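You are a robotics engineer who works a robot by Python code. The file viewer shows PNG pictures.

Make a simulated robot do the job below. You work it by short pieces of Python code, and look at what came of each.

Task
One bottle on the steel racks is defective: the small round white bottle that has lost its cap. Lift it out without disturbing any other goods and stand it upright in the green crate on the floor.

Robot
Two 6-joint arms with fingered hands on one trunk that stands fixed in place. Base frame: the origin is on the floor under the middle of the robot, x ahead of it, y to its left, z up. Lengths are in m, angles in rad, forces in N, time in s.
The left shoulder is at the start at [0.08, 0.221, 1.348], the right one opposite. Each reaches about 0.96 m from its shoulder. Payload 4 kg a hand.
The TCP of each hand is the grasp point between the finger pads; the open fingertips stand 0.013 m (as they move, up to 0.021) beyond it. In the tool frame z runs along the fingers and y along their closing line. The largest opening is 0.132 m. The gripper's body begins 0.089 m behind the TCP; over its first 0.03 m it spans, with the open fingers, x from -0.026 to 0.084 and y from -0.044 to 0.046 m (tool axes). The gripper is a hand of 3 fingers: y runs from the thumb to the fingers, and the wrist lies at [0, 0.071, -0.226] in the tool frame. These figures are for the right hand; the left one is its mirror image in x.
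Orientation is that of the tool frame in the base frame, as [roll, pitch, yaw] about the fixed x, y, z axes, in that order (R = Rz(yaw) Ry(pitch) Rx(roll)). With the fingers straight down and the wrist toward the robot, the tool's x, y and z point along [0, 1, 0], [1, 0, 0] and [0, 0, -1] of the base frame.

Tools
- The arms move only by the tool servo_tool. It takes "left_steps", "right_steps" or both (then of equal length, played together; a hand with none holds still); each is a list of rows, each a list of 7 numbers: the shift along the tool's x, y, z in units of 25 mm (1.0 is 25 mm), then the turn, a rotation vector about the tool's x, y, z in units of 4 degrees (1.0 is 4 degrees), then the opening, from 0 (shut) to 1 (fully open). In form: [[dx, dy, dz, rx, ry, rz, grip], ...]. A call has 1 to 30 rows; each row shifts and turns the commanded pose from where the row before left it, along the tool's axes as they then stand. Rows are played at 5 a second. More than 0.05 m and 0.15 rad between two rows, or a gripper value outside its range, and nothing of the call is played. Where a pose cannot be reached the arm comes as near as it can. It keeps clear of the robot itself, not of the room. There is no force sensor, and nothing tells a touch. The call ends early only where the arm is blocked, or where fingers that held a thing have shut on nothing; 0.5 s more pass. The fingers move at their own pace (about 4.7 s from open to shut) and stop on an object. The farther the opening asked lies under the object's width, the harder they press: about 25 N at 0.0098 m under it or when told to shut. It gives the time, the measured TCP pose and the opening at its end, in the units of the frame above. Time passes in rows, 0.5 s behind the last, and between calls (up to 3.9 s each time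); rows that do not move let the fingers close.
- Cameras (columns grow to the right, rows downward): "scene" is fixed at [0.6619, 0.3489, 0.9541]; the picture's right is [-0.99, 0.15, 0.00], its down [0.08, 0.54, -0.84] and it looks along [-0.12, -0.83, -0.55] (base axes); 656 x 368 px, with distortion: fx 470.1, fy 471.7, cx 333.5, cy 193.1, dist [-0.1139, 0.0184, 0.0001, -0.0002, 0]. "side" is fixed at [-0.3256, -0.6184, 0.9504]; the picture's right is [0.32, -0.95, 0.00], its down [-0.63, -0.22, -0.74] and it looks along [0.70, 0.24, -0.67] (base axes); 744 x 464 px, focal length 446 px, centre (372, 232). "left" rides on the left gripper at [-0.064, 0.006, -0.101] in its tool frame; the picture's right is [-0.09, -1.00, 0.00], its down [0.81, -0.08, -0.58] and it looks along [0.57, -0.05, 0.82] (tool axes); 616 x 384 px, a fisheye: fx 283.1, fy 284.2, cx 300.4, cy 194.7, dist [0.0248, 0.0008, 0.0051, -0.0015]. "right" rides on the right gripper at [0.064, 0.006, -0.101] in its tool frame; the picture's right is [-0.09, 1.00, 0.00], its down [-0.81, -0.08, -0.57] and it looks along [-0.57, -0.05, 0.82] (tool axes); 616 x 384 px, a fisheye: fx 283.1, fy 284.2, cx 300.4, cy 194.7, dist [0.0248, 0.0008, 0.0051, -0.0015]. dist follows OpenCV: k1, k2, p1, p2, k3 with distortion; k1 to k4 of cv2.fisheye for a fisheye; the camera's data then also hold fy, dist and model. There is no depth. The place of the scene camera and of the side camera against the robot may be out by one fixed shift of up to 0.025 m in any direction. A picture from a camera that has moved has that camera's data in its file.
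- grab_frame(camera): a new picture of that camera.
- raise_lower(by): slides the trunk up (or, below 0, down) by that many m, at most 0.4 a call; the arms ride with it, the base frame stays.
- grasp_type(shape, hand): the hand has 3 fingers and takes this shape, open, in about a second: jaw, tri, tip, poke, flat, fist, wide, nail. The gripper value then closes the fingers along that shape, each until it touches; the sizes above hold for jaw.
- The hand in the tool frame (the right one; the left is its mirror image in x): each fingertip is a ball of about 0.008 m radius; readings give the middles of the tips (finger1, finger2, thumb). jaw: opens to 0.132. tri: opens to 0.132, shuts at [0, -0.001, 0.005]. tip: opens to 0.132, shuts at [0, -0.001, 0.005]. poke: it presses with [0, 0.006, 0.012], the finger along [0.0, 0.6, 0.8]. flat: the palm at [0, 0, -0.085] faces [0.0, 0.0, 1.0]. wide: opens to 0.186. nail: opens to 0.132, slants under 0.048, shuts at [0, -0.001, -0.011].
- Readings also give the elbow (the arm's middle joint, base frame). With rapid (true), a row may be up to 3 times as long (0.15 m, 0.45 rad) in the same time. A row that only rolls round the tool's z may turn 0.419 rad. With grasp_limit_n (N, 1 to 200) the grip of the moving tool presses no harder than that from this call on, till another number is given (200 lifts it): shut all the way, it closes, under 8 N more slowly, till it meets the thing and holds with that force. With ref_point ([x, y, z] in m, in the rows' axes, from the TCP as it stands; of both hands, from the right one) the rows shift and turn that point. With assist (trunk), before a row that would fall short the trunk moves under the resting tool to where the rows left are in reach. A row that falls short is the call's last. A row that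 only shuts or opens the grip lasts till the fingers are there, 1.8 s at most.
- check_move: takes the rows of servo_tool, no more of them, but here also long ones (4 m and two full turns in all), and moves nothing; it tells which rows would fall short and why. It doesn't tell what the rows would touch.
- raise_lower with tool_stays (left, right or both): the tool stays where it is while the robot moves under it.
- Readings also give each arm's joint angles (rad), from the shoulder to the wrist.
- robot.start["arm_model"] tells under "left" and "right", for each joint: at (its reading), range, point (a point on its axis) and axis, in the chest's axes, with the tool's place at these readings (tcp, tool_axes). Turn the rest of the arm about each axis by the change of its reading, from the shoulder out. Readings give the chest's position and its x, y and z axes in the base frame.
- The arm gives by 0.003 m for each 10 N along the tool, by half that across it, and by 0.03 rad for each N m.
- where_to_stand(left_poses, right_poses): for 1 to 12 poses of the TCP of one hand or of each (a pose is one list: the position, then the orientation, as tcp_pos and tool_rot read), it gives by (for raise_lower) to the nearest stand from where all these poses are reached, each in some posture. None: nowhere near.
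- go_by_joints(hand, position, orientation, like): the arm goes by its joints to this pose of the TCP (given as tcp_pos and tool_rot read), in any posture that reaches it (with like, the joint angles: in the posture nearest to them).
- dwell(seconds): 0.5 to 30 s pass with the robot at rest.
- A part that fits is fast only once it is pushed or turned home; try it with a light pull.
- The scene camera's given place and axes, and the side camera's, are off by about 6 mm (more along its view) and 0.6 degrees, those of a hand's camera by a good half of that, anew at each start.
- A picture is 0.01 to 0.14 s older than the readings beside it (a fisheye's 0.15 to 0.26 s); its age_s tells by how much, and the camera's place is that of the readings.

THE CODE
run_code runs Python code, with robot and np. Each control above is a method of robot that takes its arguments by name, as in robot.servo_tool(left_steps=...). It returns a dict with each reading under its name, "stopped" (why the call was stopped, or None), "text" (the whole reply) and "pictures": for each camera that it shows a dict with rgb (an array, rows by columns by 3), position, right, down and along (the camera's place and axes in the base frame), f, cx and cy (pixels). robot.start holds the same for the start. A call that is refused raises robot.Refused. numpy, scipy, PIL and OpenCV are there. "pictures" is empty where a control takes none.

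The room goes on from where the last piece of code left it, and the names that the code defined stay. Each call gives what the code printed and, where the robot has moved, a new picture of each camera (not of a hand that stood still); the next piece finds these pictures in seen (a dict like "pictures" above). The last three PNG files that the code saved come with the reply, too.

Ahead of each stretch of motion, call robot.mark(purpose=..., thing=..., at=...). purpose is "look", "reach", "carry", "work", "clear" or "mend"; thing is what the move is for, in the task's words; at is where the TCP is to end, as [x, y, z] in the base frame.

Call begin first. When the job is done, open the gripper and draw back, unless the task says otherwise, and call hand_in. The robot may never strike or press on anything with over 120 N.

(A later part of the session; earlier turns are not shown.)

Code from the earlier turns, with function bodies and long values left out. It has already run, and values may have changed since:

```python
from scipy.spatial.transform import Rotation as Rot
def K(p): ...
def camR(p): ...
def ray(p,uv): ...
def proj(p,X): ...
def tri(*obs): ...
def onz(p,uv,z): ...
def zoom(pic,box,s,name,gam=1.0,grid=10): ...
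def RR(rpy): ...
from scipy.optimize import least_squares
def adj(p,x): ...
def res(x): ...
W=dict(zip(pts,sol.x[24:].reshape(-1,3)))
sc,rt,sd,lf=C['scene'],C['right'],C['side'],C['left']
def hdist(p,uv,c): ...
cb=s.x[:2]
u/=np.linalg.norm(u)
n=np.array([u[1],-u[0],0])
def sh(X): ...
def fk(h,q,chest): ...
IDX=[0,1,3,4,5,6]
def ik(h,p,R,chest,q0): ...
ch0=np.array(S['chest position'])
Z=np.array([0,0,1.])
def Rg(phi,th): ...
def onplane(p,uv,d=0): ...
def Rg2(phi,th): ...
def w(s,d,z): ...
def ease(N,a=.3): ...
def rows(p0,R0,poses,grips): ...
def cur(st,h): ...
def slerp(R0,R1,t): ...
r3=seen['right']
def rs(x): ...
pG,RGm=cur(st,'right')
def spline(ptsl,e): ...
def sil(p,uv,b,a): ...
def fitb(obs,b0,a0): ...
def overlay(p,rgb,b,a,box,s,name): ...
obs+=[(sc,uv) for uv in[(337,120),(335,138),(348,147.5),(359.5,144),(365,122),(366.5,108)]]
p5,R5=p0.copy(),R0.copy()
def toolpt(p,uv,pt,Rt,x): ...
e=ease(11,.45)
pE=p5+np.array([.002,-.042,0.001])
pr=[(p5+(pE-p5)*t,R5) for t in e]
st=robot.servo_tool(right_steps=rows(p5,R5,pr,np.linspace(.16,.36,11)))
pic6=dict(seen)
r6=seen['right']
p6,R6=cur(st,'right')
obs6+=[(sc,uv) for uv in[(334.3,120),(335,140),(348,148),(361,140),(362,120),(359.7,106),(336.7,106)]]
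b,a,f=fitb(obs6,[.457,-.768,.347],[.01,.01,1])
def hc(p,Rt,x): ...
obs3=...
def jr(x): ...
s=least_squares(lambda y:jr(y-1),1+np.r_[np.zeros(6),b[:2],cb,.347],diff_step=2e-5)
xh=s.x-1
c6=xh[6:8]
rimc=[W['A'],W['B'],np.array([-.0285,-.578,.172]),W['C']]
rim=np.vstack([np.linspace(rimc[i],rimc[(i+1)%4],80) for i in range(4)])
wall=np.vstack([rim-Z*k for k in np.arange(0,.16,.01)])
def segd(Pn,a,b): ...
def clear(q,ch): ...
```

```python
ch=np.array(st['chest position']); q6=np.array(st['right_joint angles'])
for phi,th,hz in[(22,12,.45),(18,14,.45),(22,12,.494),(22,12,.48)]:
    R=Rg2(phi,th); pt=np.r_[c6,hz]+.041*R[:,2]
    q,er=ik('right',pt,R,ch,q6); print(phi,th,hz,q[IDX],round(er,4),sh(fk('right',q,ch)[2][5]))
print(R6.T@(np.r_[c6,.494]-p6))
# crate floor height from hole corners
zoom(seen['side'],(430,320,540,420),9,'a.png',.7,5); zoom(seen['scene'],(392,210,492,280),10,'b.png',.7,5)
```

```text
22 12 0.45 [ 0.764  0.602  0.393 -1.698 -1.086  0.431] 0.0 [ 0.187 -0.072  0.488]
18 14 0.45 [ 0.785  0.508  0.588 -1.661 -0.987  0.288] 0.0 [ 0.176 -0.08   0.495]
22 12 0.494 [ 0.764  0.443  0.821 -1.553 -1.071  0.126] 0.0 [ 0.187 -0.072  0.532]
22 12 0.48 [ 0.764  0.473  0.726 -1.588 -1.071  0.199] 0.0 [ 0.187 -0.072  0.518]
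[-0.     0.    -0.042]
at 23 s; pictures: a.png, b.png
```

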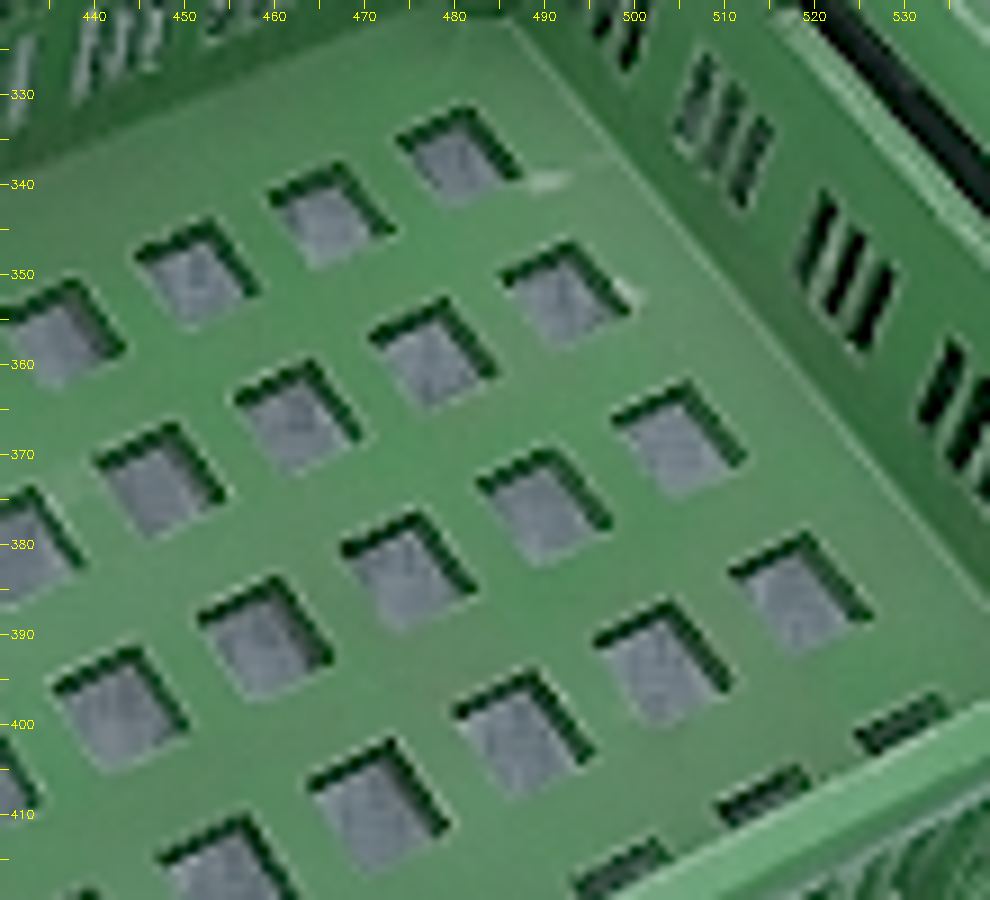

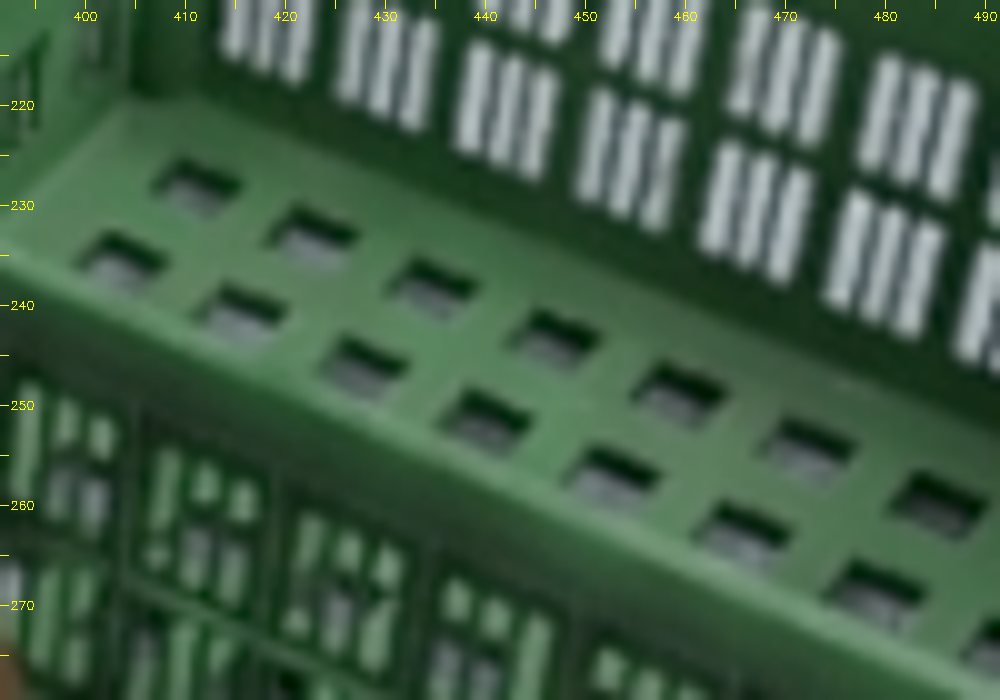

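```python
for a_,b_ in[((518.4,385.6),(403.6,235.7)),((503.2,393.4),(415.3,241)),((487.7,401.1),(427.7,246.3)),((471.7,409.2),(440.1,251.8))]: print(tri((sd,a_),(sc,b_)))
RW=Rg2(20,13); N=13; e=ease(N,.45); pr=[]
for t in e:
    R=slerp(R6,RW,t); c=np.r_[c6,.494+(.450-.494)*t]
    pr.append((c+(.042-.001*t-.004*np.sin(np.pi*t))*R[:,2],R))
rr=rows(p6,R6,pr,.57); ck=robot.check_move(right_steps=rr)['text']; print(ck)
if ck.startswith('every row'):
    robot.mark(purpose='mend',thing='the small round white bottle that has lost its cap',at=[float(v) for v in pr[-1][0]])
    st=robot.servo_tool(right_steps=rr); print(st['text'],pr[-1][0])
```

```text
(array([ 0.273, -0.757,  0.015]), [0.0007, 0.0007])
(array([ 0.243, -0.727,  0.015]), [0.0007, 0.0007])
(array([ 0.213, -0.697,  0.015]), [0.0002, 0.0002])
(array([ 0.184, -0.667,  0.015]), [0.0001, 0.0001])
every row is in reach
right fingertips at the last pose, as now bent (base frame): [[0.507, -0.793, 0.428], [0.508, -0.798, 0.452], [0.449, -0.823, 0.44]]
time: 26.0
left_tcp_pos: [0.4145, 0.3274, 0.3009]
left_tool_rot: [3.103, 0.016, 2.609]
left_opening: 0.1321
left_shape: jaw
left_fingertips: [[-0.0118, 0.0744, 0.006], [0.0123, 0.074, 0.0042], [-0.0003, -0.0744, 0.0031]]
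left_joint angles: [0.417, 0.077, 0.0, 1.328, 0.403, -1.932, 0.654]
left_elbow: [0.1399, 0.249, 0.6215]
right_tcp_pos: [0.4756, -0.8055, 0.4415]
right_tool_rot: [3.133, 1.341, 2.017]
right_opening: 0.0759
right_shape: jaw
right_fingertips: [[0.0114, 0.0461, 0.0062], [-0.0119, 0.0447, 0.005], [-0.0001, -0.0465, 0.0051]]
right_joint angles: [0.775, 0.543, 0.0, 0.525, -1.665, -1.033, 0.335]
right_elbow: [0.2417, -0.3788, 0.6909]
right joints allow a turn about the tool's z of: [3.84, -0.175]
trunk travel left (down, up): [-0.246, 0.594]
chest position: [0.0019, -0.0009, 0.993]
chest axes: [[1.0, 0.0, -0.0022], [0.0, 1.0, 0.0008], [0.0022, -0.0008, 1.0]] [ 0.476 -0.803  0.441]
at 26 s; pictures: scene, right, side
```

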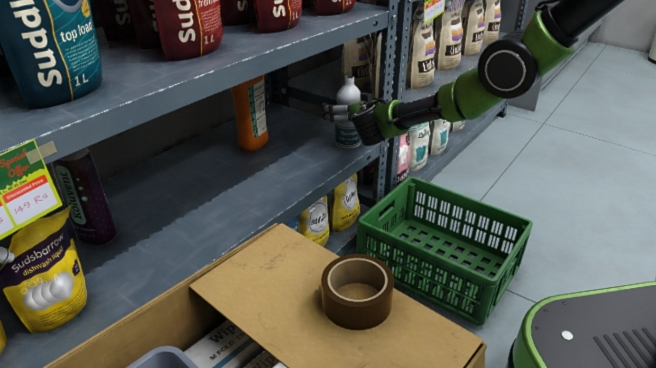

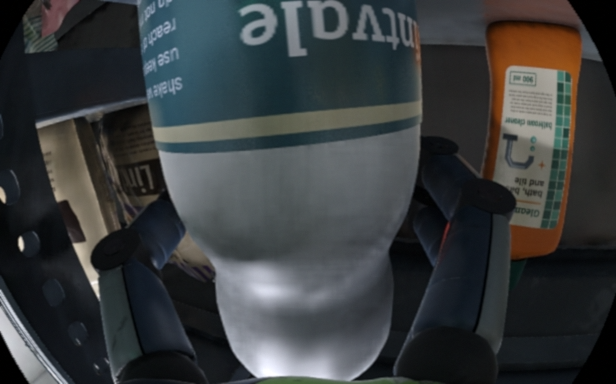

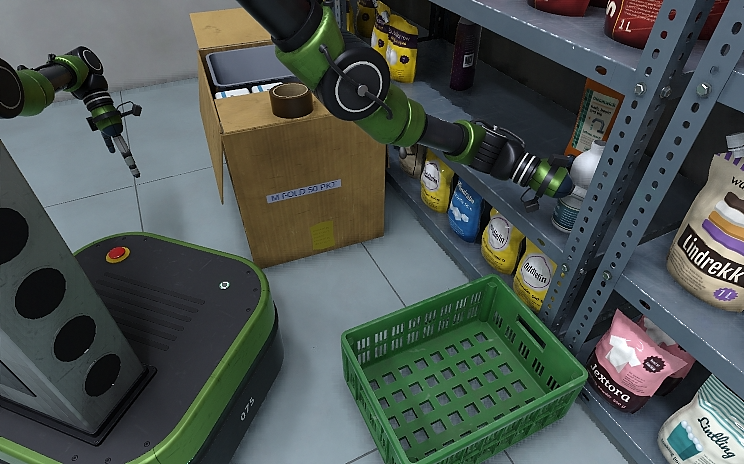

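```python
r7=seen['right']; p7,R7=cur(st,'right')
robot.mark(purpose='mend',thing='the small round white bottle that has lost its cap',at=[float(v) for v in p7])
st=robot.servo_tool(right_steps=[[0,0,0,0,0,0,0.0]]*6,grasp_limit_n=25); print(st['text'])
```

```text
time: 30.1
left_tcp_pos: [0.4145, 0.3275, 0.3009]
left_tool_rot: [3.103, 0.016, 2.609]
left_opening: 0.1321
left_shape: jaw
left_fingertips: [[-0.0118, 0.0744, 0.006], [0.0123, 0.074, 0.0042], [-0.0003, -0.0744, 0.0031]]
left_joint angles: [0.417, 0.077, 0.0, 1.328, 0.403, -1.932, 0.654]
left_elbow: [0.1399, 0.249, 0.6215]
right_tcp_pos: [0.4759, -0.8057, 0.4419]
right_tool_rot: [-3.128, 1.344, 2.039]
right_opening: 0.014
right_shape: jaw
right_fingertips: [[0.0121, 0.0097, 0.0021], [-0.0117, 0.0011, 0.0008], [0.0005, -0.0085, -0.0001]]
right_joint angles: [0.775, 0.546, 0.0, 0.52, -1.672, -1.037, 0.339]
right_elbow: [0.2426, -0.3805, 0.6911]
right joints allow a turn about the tool's z of: [3.84, -0.175]
trunk travel left (down, up): [-0.246, 0.594]
chest position: [0.0017, -0.0006, 0.9931]
chest axes: [[1.0, 0.0, -0.002], [0.0, 1.0, 0.0005], [0.002, -0.0005, 1.0]]
at 30 s; pictures: scene, right, side
```

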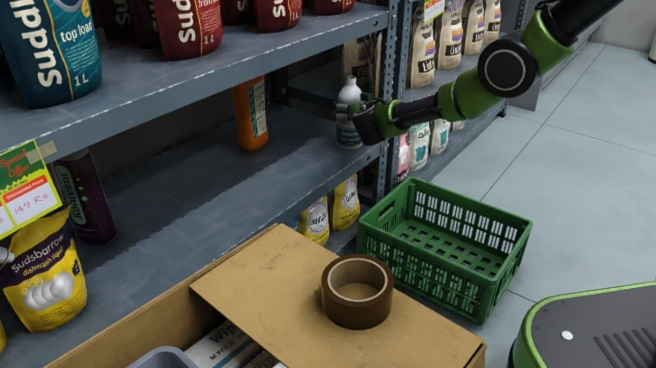

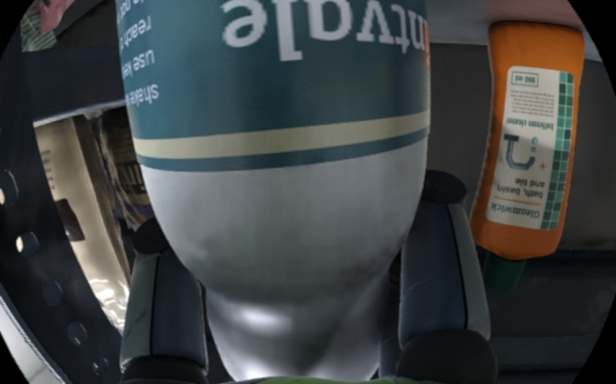

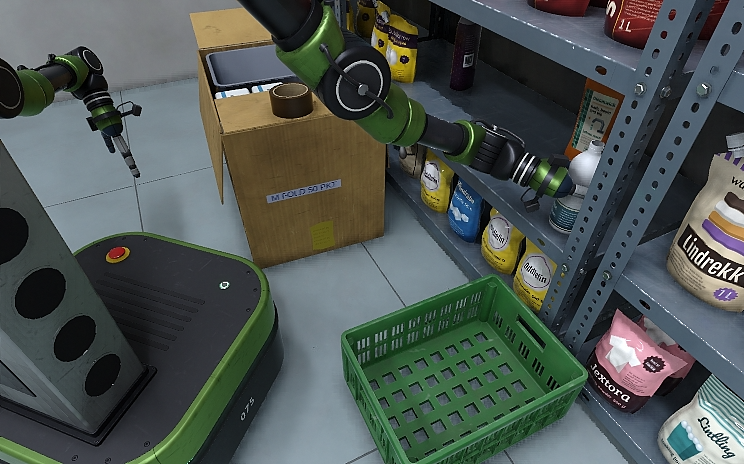

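```python
r8=seen['right']; pic8=dict(seen); p8,R8=cur(st,'right')
e=ease(7,.45); pE=p8+.025*Z+.012*u-.005*n; ctrl=p8+.02*Z
pr=[((1-t)**2*p8+2*t*(1-t)*ctrl+t*t*pE,R8) for t in e]
robot.mark(purpose='carry',thing='the small round white bottle that has lost its cap',at=[float(v) for v in pE])
st=robot.servo_tool(right_steps=rows(p8,R8,pr,0.0)); print(st['text'])
```

```text
time: 32.4
left_tcp_pos: [0.414, 0.327, 0.3009]
left_tool_rot: [3.103, 0.014, 2.609]
left_opening: 0.1321
left_shape: jaw
left_fingertips: [[-0.0118, 0.0744, 0.006], [0.0123, 0.074, 0.0042], [-0.0003, -0.0744, 0.0031]]
left_joint angles: [0.417, 0.075, 0.0, 1.33, 0.403, -1.932, 0.654]
left_elbow: [0.1434, 0.249, 0.6226]
right_tcp_pos: [0.4805, -0.7934, 0.4658]
right_tool_rot: [-3.13, 1.34, 2.036]
right_opening: 0.0085
right_shape: jaw
right_fingertips: [[0.0116, 0.0049, 0.0015], [-0.0119, 0.0011, 0.0022], [-0.0006, -0.0036, -0.0008]]
right_joint angles: [0.752, 0.438, 0.0, 0.789, -1.564, -1.049, 0.15]
right_elbow: [0.2218, -0.3533, 0.6703]
right joints allow a turn about the tool's z of: [4.014, -1.396]
trunk travel left (down, up): [-0.246, 0.594]
chest position: [0.0021, -0.0014, 0.993]
chest axes: [[1.0, 0.0, -0.0024], [0.0, 1.0, 0.0013], [0.0024, -0.0013, 1.0]]
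at 32 s; pictures: scene, right, side
```

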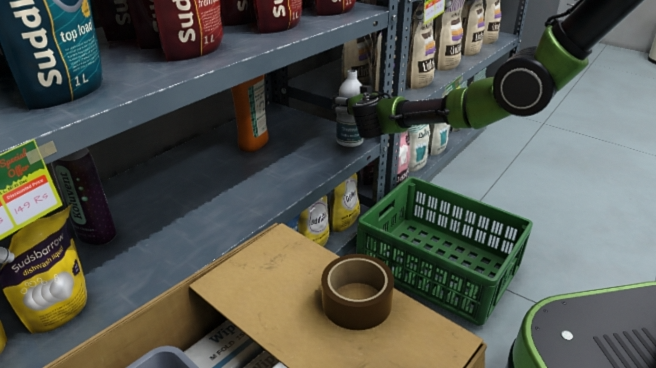

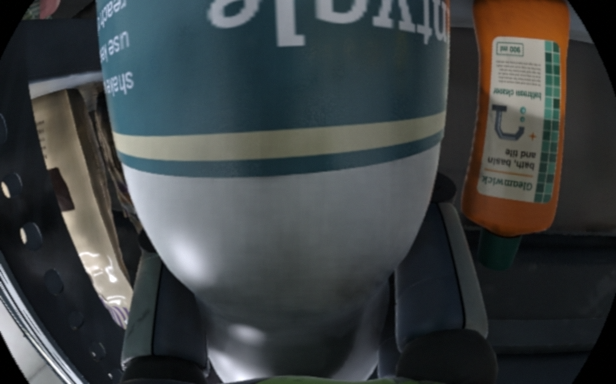

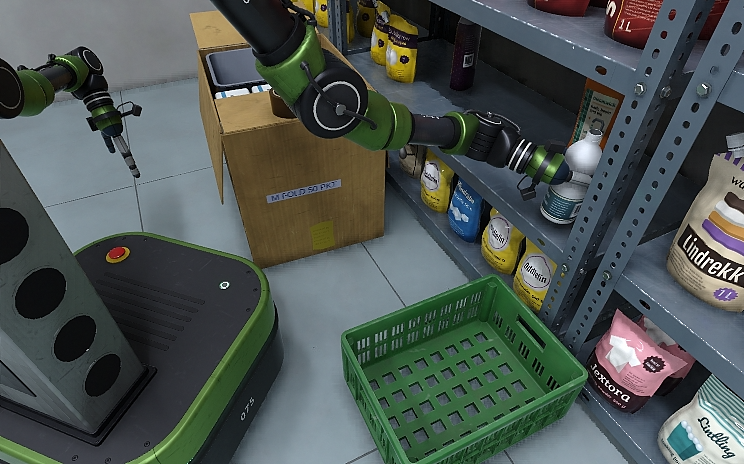

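```python
r9=seen['right']; pic9=dict(seen); p9,R9=cur(st,'right')
zoom(pic9['scene'],(315,55,415,160),9,'a.png',.6,5)
zoom(pic9['side'],(495,110,625,245),7,'b.png',.7,5)
zoom(r9,(0,0,616,384),2,'c.png',.6,20)
```

```text
at 32 s; pictures: a.png, b.png, c.png
```

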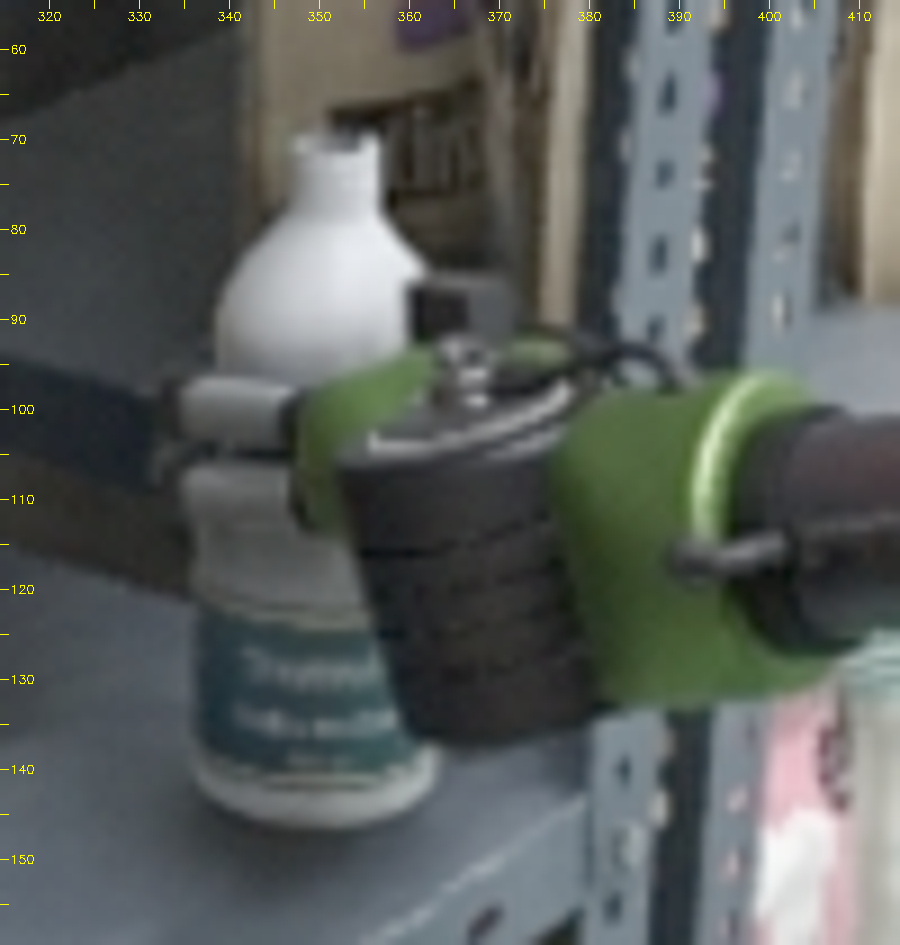

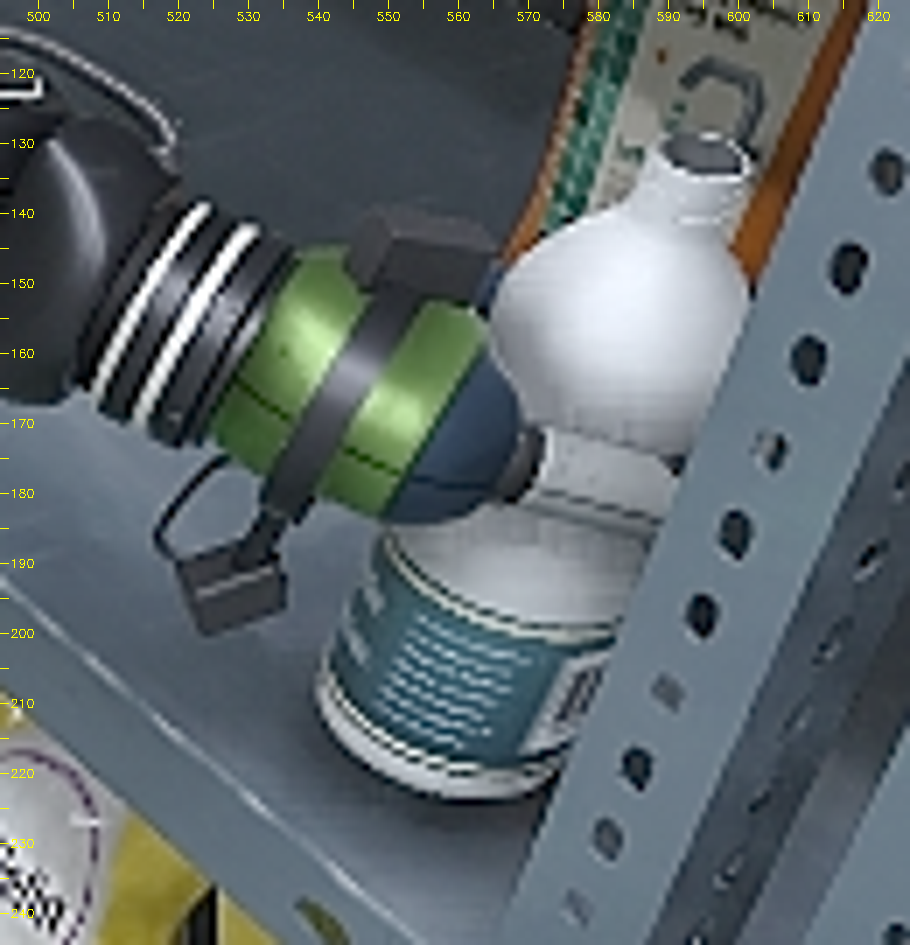

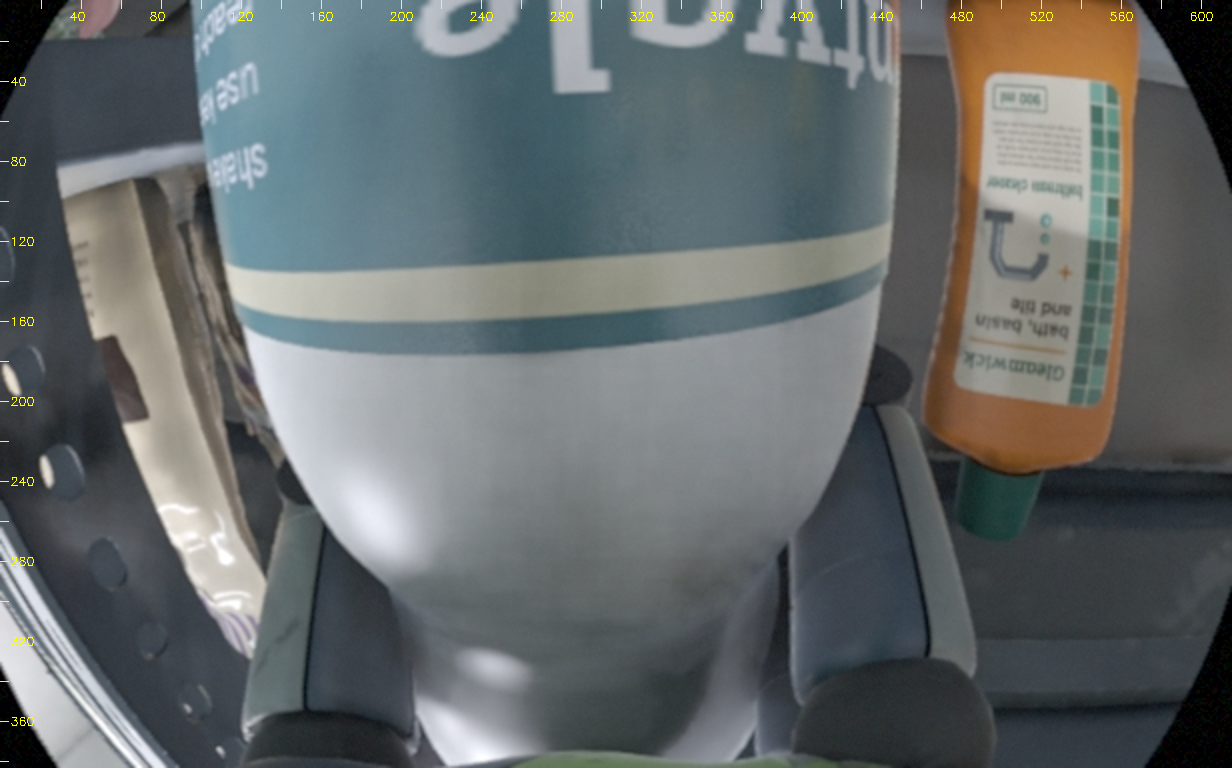

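```python
c9=hc(r9,R9,xh)
ob=[(c9,uv) for uv in[(97,20),(107,110),(125,180),(150,240),(190,290),(213,370),(449,20),(447,100),(436,175),(410,245),(372,372)]]
ob+=[(sd,uv) for uv in[(539.5,208),(545,193),(564.5,155),(573,143.5),(587,133),(595,128.2),(602,135),(601,150),(563,223.7),(548,219.5)]]
ob+=[(sc,uv) for uv in[(347,73),(357,73),(338.5,92),(343,81.5),(360,82),(336,120),(335.7,138),(350,146.5),(363,139)]]
b,a,f=fitb(ob,[.457,-.745,.37],[.01,-.1,1]); print(f.round(4).tolist())
print('base',b,sh(b),'axis',a,'tilt',np.degrees(np.arccos(a[2])))
bT,aT=R9.T@(b-p9),R9.T@a; print('tool: base',bT,'axis',aT,'waist',bT+.102*aT)
def upright(R,aT,frac=1.):
    a=R@aT; v=np.cross(a,Z); return Rot.from_rotvec(frac*v/np.linalg.norm(v)*np.arccos(a[2])).as_matrix()@R
for dz in(-.57,-.585,-.595):
  for phi,s_,d_ in[(0,-.03,-.12),(5,-.04,-.115),(10,-.05,-.115)]:
        R=upright(Rg2(phi,13),aT); pt=w(s_,d_,.015)-R@bT
        q,er=ik('right',pt,R,ch0+dz*Z,[1.2,0,0,.8,-2.4,-.7,.8]); print(dz,phi,round(np.degrees(np.arcsin(-R[2,2])),1),sh(pt),q[IDX],round(er,3),clear(q,ch0+dz*Z))
```

```text
[0.0012, 0.0014, 0.0009, 0.0006, 0.0, 0.0013, 0.0002, 0.0004, 0.0002, -0.0002, 0.0005, 0.0003, -0.001, -0.0014, 0.0015, -0.0002, -0.0005, -0.0007, 0.0009, 0.0015, 0.0014, 0.0002, 0.0001, 0.0002, 0.0026, 0.0013, 0.0014, 0.0014, 0.0029, -0.0017]
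base [ 0.458 -0.738  0.371] [0.075 0.048 0.371] axis [-0.02  -0.079  0.997] tilt 4.684640798150502
tool: base [ 0.106  0.004 -0.037] axis [-0.984 -0.055 -0.167] waist [ 0.006 -0.002 -0.054]
-0.57 0 9.6 [-0.029 -0.066  0.113] [ 1.215  0.218  0.539 -2.755 -0.755  1.155] 0.0 [0.029 0.025 0.036 0.069 0.093 0.015]
-0.57 5 9.6 [-0.043 -0.061  0.113] [ 1.187  0.269  0.456 -2.615 -0.818  1.077] 0.0 [0.025 0.022 0.033 0.066 0.091 0.006]
-0.57 10 9.6 [-0.058 -0.062  0.113] [ 1.167  0.314  0.377 -2.499 -0.885  1.025] 0.0 [0.021 0.02  0.031 0.062 0.089 0.001]
-0.585 0 9.6 [-0.029 -0.066  0.113] [ 1.214  0.143  0.717 -2.706 -0.66   1.092] 0.0 [0.029 0.021 0.025 0.069 0.093 0.015]
-0.585 5 9.6 [-0.043 -0.061  0.113] [ 1.187  0.178  0.667 -2.548 -0.716  0.985] 0.0 [0.025 0.018 0.029 0.066 0.091 0.006]
-0.585 10 9.6 [-0.058 -0.062  0.113] [ 1.167  0.204  0.629 -2.417 -0.775  0.903] 0.0 [0.021 0.016 0.027 0.062 0.089 0.001]
-0.595 0 9.6 [-0.029 -0.066  0.113] [ 1.214  0.107  0.808 -2.675 -0.612  1.052] 0.0 [0.029 0.019 0.02  0.069 0.093 0.015]
-0.595 5 9.6 [-0.043 -0.061  0.113] [ 1.187  0.139  0.765 -2.508 -0.669  0.932] 0.0 [0.025 0.016 0.027 0.066 0.091 0.006]
-0.595 10 9.6 [-0.058 -0.062  0.113] [ 1.167  0.162  0.733 -2.372 -0.73   0.842] 0.0 [0.021 0.014 0.024 0.062 0.089 0.001]
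at 32 s; pictures: none, as the robot has not moved
```

```python
st=robot.dwell(seconds=1.5); print(st['right_opening'],st['right_fingertips'])
r10=robot.grab_frame(camera='right')['pictures']['right']
def band(r):
    g=r['rgb'][100:260,270:300,0].astype(float).mean(1); d=np.diff(g); return 100+np.sort(np.argsort(-d)[:6])
print(band(r9),band(r10))
p9,R9=cur(st,'right'); ch=np.array(st['chest position']); q=np.array(st['right_joint angles'])
RP=upright(Rg2(3,13),aT); e=ease(20,.35)
B=spline([p9+R9@bT,w(.092,-.01,.375),w(.085,-.07,.37),w(.035,-.118,.335),w(-.03,-.13,.259)],e)
pr=[]
for t,bb in zip(e,B):
    R=slerp(R9,RP,t); pr.append((bb-R@bT,R)); q,er=ik('right',*pr[-1],ch,q); print(sh(bb),sh(pr[-1][0]),q[IDX],round(er,3))
rr=rows(p9,R9,pr,0.0); print(robot.check_move(right_steps=rr)['text'])
```

```text
0.0074 [[0.0116, 0.0049, 0.0015], [-0.0119, 0.0011, 0.0022], [-0.0006, -0.0036, -0.0008]]
[128 129 130 173 174 175] [128 129 130 174 175 176]
[0.077 0.047 0.371] [0.053 0.103 0.466] [ 0.748  0.439  0.779 -1.569 -1.051  0.155] 0.0
[0.079 0.041 0.371] [0.056 0.096 0.466] [ 0.745  0.408  0.83  -1.561 -1.048  0.133] 0.0
[0.082 0.031 0.372] [0.06  0.086 0.468] [ 0.74   0.361  0.904 -1.549 -1.044  0.103] 0.0
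[0.086 0.017 0.374] [0.065 0.073 0.469] [ 0.733  0.304  0.991 -1.538 -1.039  0.071] 0.0
[0.09  0.001 0.375] [0.07  0.056 0.47 ] [ 0.727  0.24   1.083 -1.529 -1.03   0.041] 0.0
[ 0.093 -0.018  0.375] [0.074 0.037 0.471] [ 0.724  0.173  1.174 -1.525 -1.017  0.017] 0.0
[ 0.093 -0.039  0.375] [0.075 0.017 0.471] [ 0.727  0.105  1.256 -1.526 -0.996  0.003] 0.0
[ 0.089 -0.059  0.372] [ 0.073 -0.003  0.469] [ 0.74   0.043  1.321 -1.537 -0.965  0.002] 0.0
[ 0.082 -0.077  0.368] [ 0.067 -0.021  0.465] [ 0.765 -0.01   1.364 -1.559 -0.921  0.016] 0.0
[ 0.07  -0.092  0.361] [ 0.058 -0.037  0.458] [ 0.805 -0.05   1.384 -1.596 -0.864  0.048] 0.0
[ 0.057 -0.105  0.352] [ 0.045 -0.049  0.449] [ 0.856 -0.078  1.381 -1.652 -0.798  0.099] 0.0
[ 0.042 -0.114  0.341] [ 0.032 -0.059  0.438] [ 0.913 -0.091  1.357 -1.73  -0.73   0.171] 0.0
[ 0.027 -0.121  0.328] [ 0.019 -0.066  0.426] [ 0.971 -0.091  1.313 -1.832 -0.669  0.267] 0.0
[ 0.014 -0.126  0.314] [ 0.007 -0.071  0.412] [ 1.027 -0.078  1.251 -1.96  -0.62   0.388] 0.0
[ 0.001 -0.128  0.3  ] [-0.004 -0.074  0.398] [ 1.077 -0.055  1.176 -2.103 -0.59   0.525] 0.0
[-0.009 -0.129  0.286] [-0.013 -0.075  0.385] [ 1.12  -0.025  1.094 -2.247 -0.579  0.661] 0.0
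[-0.018 -0.13   0.275] [-0.021 -0.076  0.373] [ 1.154  0.006  1.015 -2.372 -0.583  0.78 ] 0.0
[-0.025 -0.13   0.266] [-0.027 -0.076  0.365] [ 1.179  0.034  0.949 -2.466 -0.595  0.869] 0.0
[-0.029 -0.13   0.261] [-0.03  -0.076  0.359] [ 1.194  0.053  0.903 -2.524 -0.606  0.923] 0.0
[-0.03  -0.13   0.259] [-0.031 -0.076  0.357] [ 1.199  0.06   0.887 -2.543 -0.611  0.941] 0.0
every row is in reach
right fingertips at the last pose, as now bent (base frame): [[0.296, -0.724, 0.345], [0.297, -0.73, 0.369], [0.29, -0.73, 0.358]]
at 34 s; pictures: scene, side
```

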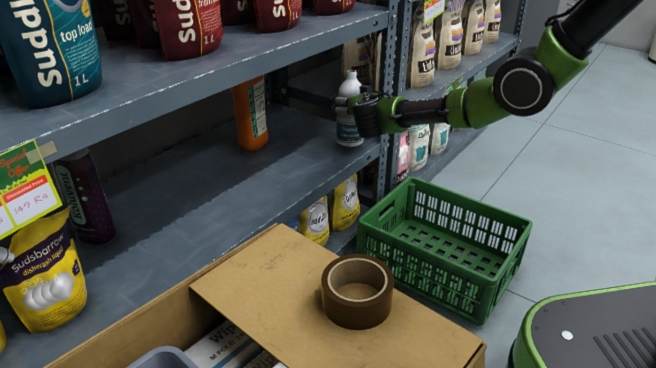

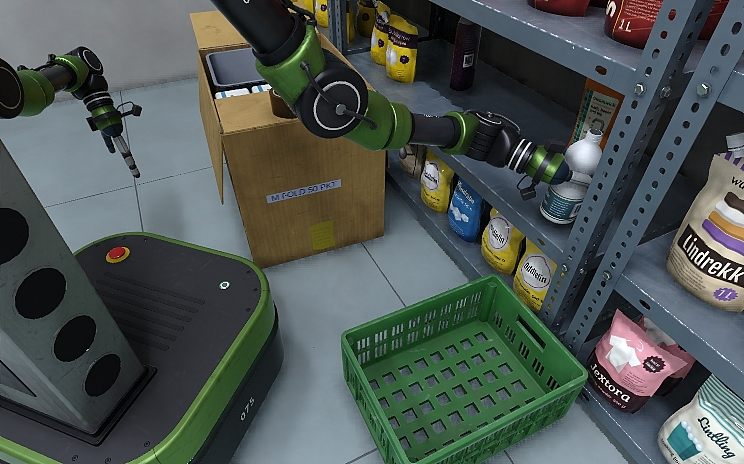

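```python
robot.mark(purpose='carry',thing='the small round white bottle that has lost its cap',at=[float(v) for v in pr[-1][0]])
st=robot.servo_tool(right_steps=rr); print(st['stopped'],st['text'])
```

```text
None time: 38.4
left_tcp_pos: [0.414, 0.3271, 0.3008]
left_tool_rot: [3.103, 0.014, 2.609]
left_opening: 0.1321
left_shape: jaw
left_fingertips: [[-0.0118, 0.0744, 0.006], [0.0123, 0.074, 0.0042], [-0.0003, -0.0744, 0.0031]]
left_joint angles: [0.417, 0.077, 0.0, 1.326, 0.403, -1.932, 0.654]
left_elbow: [0.1416, 0.2477, 0.6209]
right_tcp_pos: [0.2936, -0.7278, 0.3583]
right_tool_rot: [-2.838, 1.393, 2.618]
right_opening: 0.0072
right_shape: jaw
right_fingertips: [[0.0116, 0.0049, 0.0015], [-0.0121, -0.0003, 0.0011], [-0.0006, -0.0036, -0.0008]]
right_joint angles: [1.197, 0.054, 0.0, 0.902, -2.531, -0.604, 0.932]
right_elbow: [0.0996, -0.2761, 0.6216]
right joints allow a turn about the tool's z of: [0.349, -0.349]
trunk travel left (down, up): [-0.246, 0.594]
chest position: [0.0013, -0.0013, 0.9935]
chest axes: [[1.0, 0.0, -0.0016], [0.0, 1.0, 0.001], [0.0016, -0.001, 1.0]]
at 38 s; pictures: scene, right, side
```

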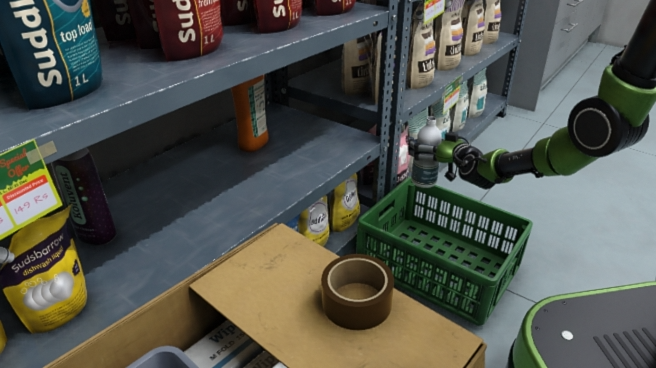

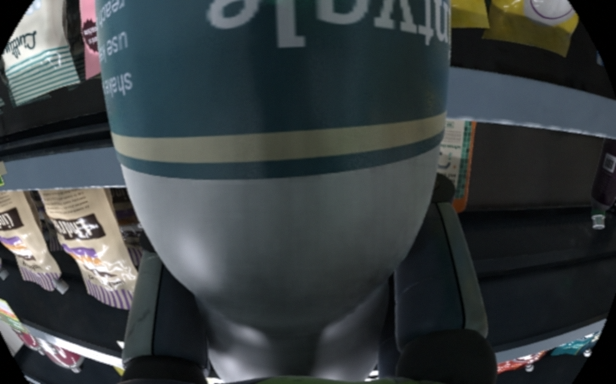

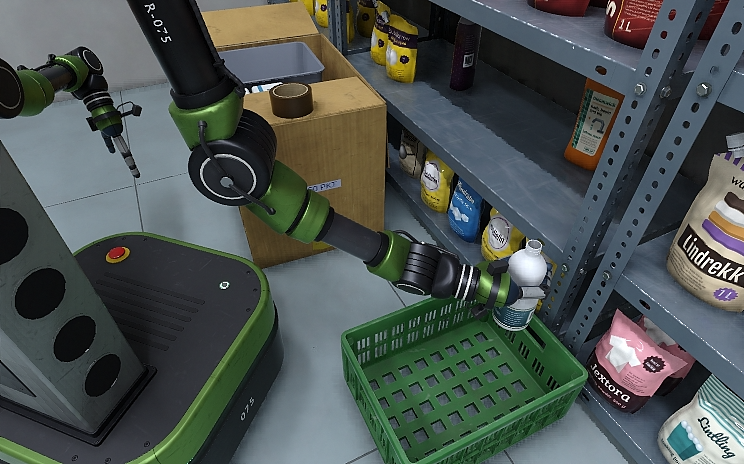

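```python
ch=np.array(st['chest position']); q=np.array(st['right_joint angles']); ql=np.array(st['left_joint angles'])
for dz in(.08,.12,.16,.19,.214): print(dz,clear(q,ch-dz*Z))
p11,R11=cur(st,'right')
qq,er=ik('right',p11-.246*Z,R11,ch-.214*Z,q); print('final',qq[IDX],er,clear(qq,ch-.214*Z))
pL,RL,psL=fk('left',ql,ch-.214*Z); print(pL,psL[3:])
print('base rim',[onz(lf,uv,.25) for uv in[(346,130),(352,155),(375,181),(400,186),(470,192),(365,10)]])
print('right elbow',fk('right',q,ch-.214*Z)[2][3:])
overlay(sd,seen['side']['rgb'],p11+R11@bT,R11@aT,(470,225,570,345),7,'a.png');overlay(sc,seen['scene']['rgb'],p11+R11@bT,R11@aT,(390,105,480,200),8,'b.png')
```

```text
0.08 [0.103 0.113 0.124 0.126 0.112 0.093]
0.12 [0.07  0.08  0.091 0.1   0.1   0.057]
0.16 [0.042 0.052 0.063 0.082 0.098 0.03 ]
0.19 [0.027 0.036 0.047 0.074 0.098 0.024]
0.214 [0.021 0.024 0.035 0.073 0.098 0.024]
final [ 1.198  0.178  0.595 -2.646 -0.759  1.079] 2.635988343096565e-10 [0.021 0.016 0.027 0.073 0.098 0.024]
[0.416 0.325 0.086] [[0.141 0.247 0.409]
 [0.234 0.288 0.353]
 [0.444 0.381 0.315]
 [0.423 0.344 0.259]]
base rim [array([0.235, 0.126, 0.25 ]), array([0.214, 0.178, 0.25 ]), array([0.151, 0.234, 0.25 ]), array([0.09 , 0.241, 0.25 ]), array([-0.105,  0.239,  0.25 ]), array([ 0.236, -0.1  ,  0.25 ])]
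right elbow [[ 0.101 -0.276  0.407]
 [ 0.126 -0.339  0.313]
 [ 0.196 -0.516  0.18 ]
 [ 0.199 -0.585  0.173]]
at 38 s; pictures: a.png, b.png
```

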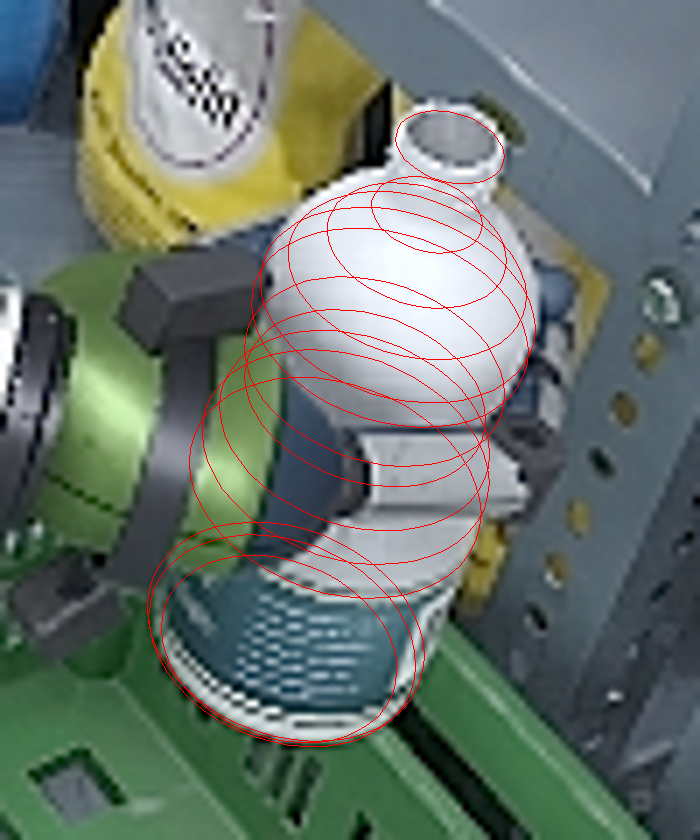

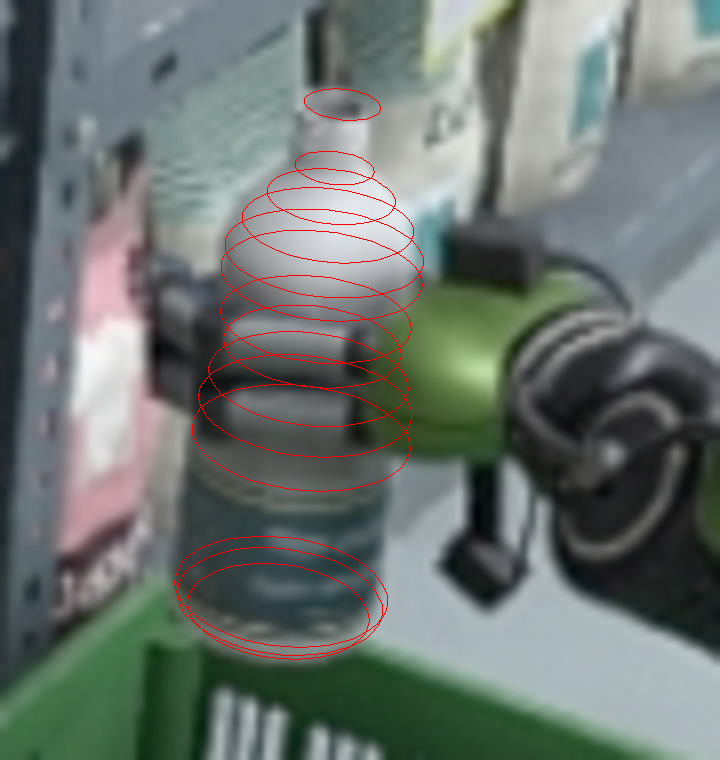

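```python
robot.mark(purpose='carry',thing='the small round white bottle that has lost its cap',at=[float(v) for v in p11-.21*Z])
st=robot.raise_lower(by=-.21); print(st['stopped'],st['text'])
p12,R12=cur(st,'right'); print('base',sh(p12+R12@bT),R12@aT)
```

```text
None time: 41.6
left_tcp_pos: [0.4157, 0.3267, 0.0907]
left_tool_rot: [3.103, 0.016, 2.609]
left_opening: 0.1321
left_shape: jaw
left_fingertips: [[-0.0118, 0.0744, 0.006], [0.0123, 0.074, 0.0042], [-0.0003, -0.0744, 0.0031]]
left_joint angles: [0.415, 0.077, 0.0, 1.332, 0.403, -1.934, 0.656]
left_elbow: [0.14, 0.2457, 0.4136]
right_tcp_pos: [0.2938, -0.7266, 0.1488]
right_tool_rot: [-2.838, 1.393, 2.618]
right_opening: 0.0072
right_shape: jaw
right_fingertips: [[0.0116, 0.0049, 0.0015], [-0.0121, -0.0003, 0.0011], [-0.0006, -0.0036, -0.0008]]
right_joint angles: [1.197, 0.054, 0.0, 0.904, -2.527, -0.604, 0.93]
right_elbow: [0.1037, -0.2723, 0.41]
trunk travel left (down, up): [-0.036, 0.804]
chest position: [0.0014, -0.0012, 0.783]
chest axes: [[1.0, 0.0, -0.0015], [0.0, 1.0, 0.001], [0.0015, -0.001, 1.0]]
base [-0.029 -0.132  0.05 ] [-0.001 -0.003  1.   ]
at 42 s; pictures: scene, right, left, side
```

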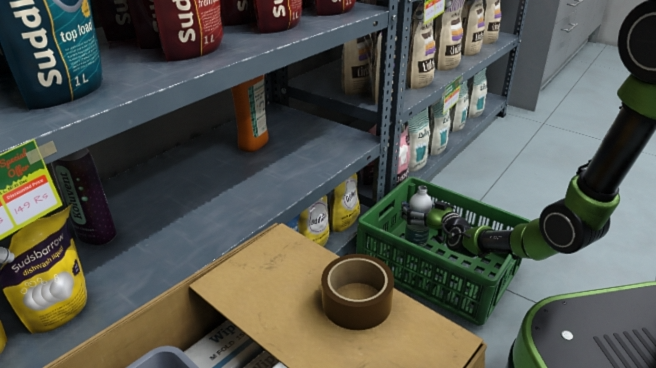

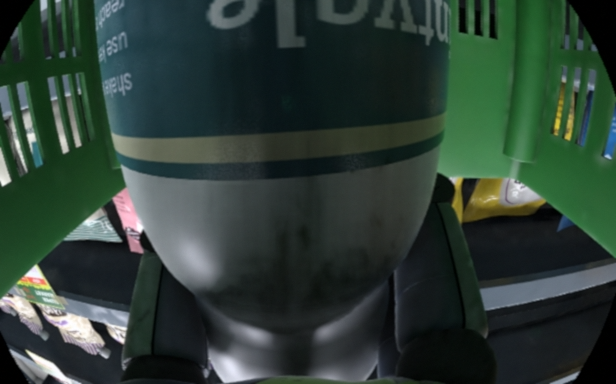

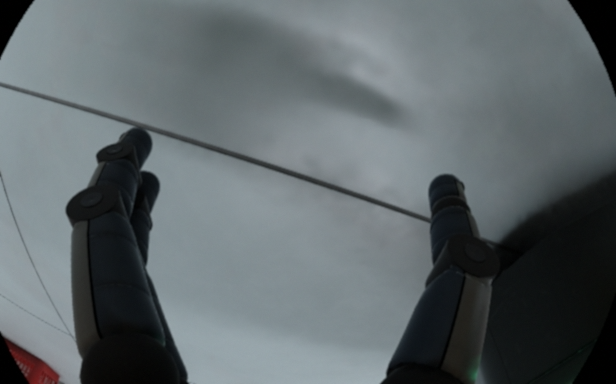

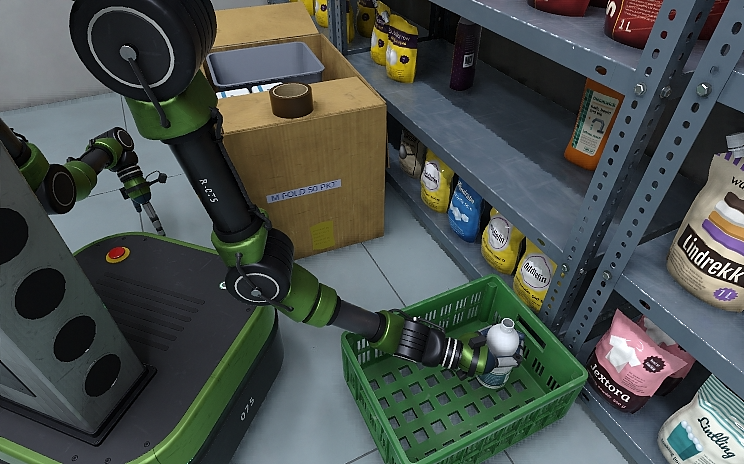

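```python
r12=seen['right']
e=ease(8,.5); pE=p12-.036*Z
pr=[(p12+(pE-p12)*t,R12) for t in e]; rr=rows(p12,R12,pr,0.0)
ck=robot.check_move(right_steps=rr)['text']; print(ck)
if ck.startswith('every row'):
    robot.mark(purpose='carry',thing='the small round white bottle that has lost its cap',at=[float(v) for v in pE])
    st=robot.servo_tool(right_steps=rr); print(st['stopped'],st['text'])
    p13,R13=cur(st,'right'); print('base',sh(p13+R13@bT),R13@aT)
    g={c:robot.grab_frame(camera=c)['pictures'][c] for c in('scene','side','right')}
    print(band(r12),band(g['right']))
    zoom(g['side'],(330,280,560,420),5,'a.png',.7,10); zoom(g['scene'],(385,175,545,285),7,'b.png',.7,10)
```

```text
every row is in reach
right fingertips at the last pose, as now bent (base frame): [[0.297, -0.724, 0.099], [0.297, -0.73, 0.123], [0.291, -0.73, 0.112]]
None time: 43.8
left_tcp_pos: [0.4164, 0.3261, 0.0905]
left_tool_rot: [3.103, 0.016, 2.609]
left_opening: 0.1321
left_shape: jaw
left_fingertips: [[-0.0118, 0.0744, 0.006], [0.0123, 0.074, 0.0042], [-0.0003, -0.0744, 0.0031]]
left_joint angles: [0.415, 0.079, 0.0, 1.325, 0.403, -1.932, 0.656]
left_elbow: [0.142, 0.2478, 0.4138]
right_tcp_pos: [0.2927, -0.7288, 0.1144]
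right_tool_rot: [-2.842, 1.392, 2.621]
right_opening: 0.0066
right_shape: jaw
right_fingertips: [[0.0116, 0.0049, 0.0015], [-0.0121, -0.0003, 0.0011], [0.0002, -0.0039, 0.0006]]
right_joint angles: [1.201, 0.188, 0.0, 0.578, -2.665, -0.761, 1.096]
right_elbow: [0.118, -0.3189, 0.4213]
right joints allow a turn about the tool's z of: [0.698, 0.0]
trunk travel left (down, up): [-0.036, 0.804]
chest position: [0.0008, 0.0001, 0.7824]
chest axes: [[1.0, 0.0, -0.0012], [0.0, 1.0, 0.0001], [0.0012, -0.0001, 1.0]]
base [-0.032 -0.131  0.016] [-0.    -0.004  1.   ]
[130 131 132 176 177 178] [135 136 137 181 182 183]
at 44 s; pictures: scene, right, side, a.png, b.png
```

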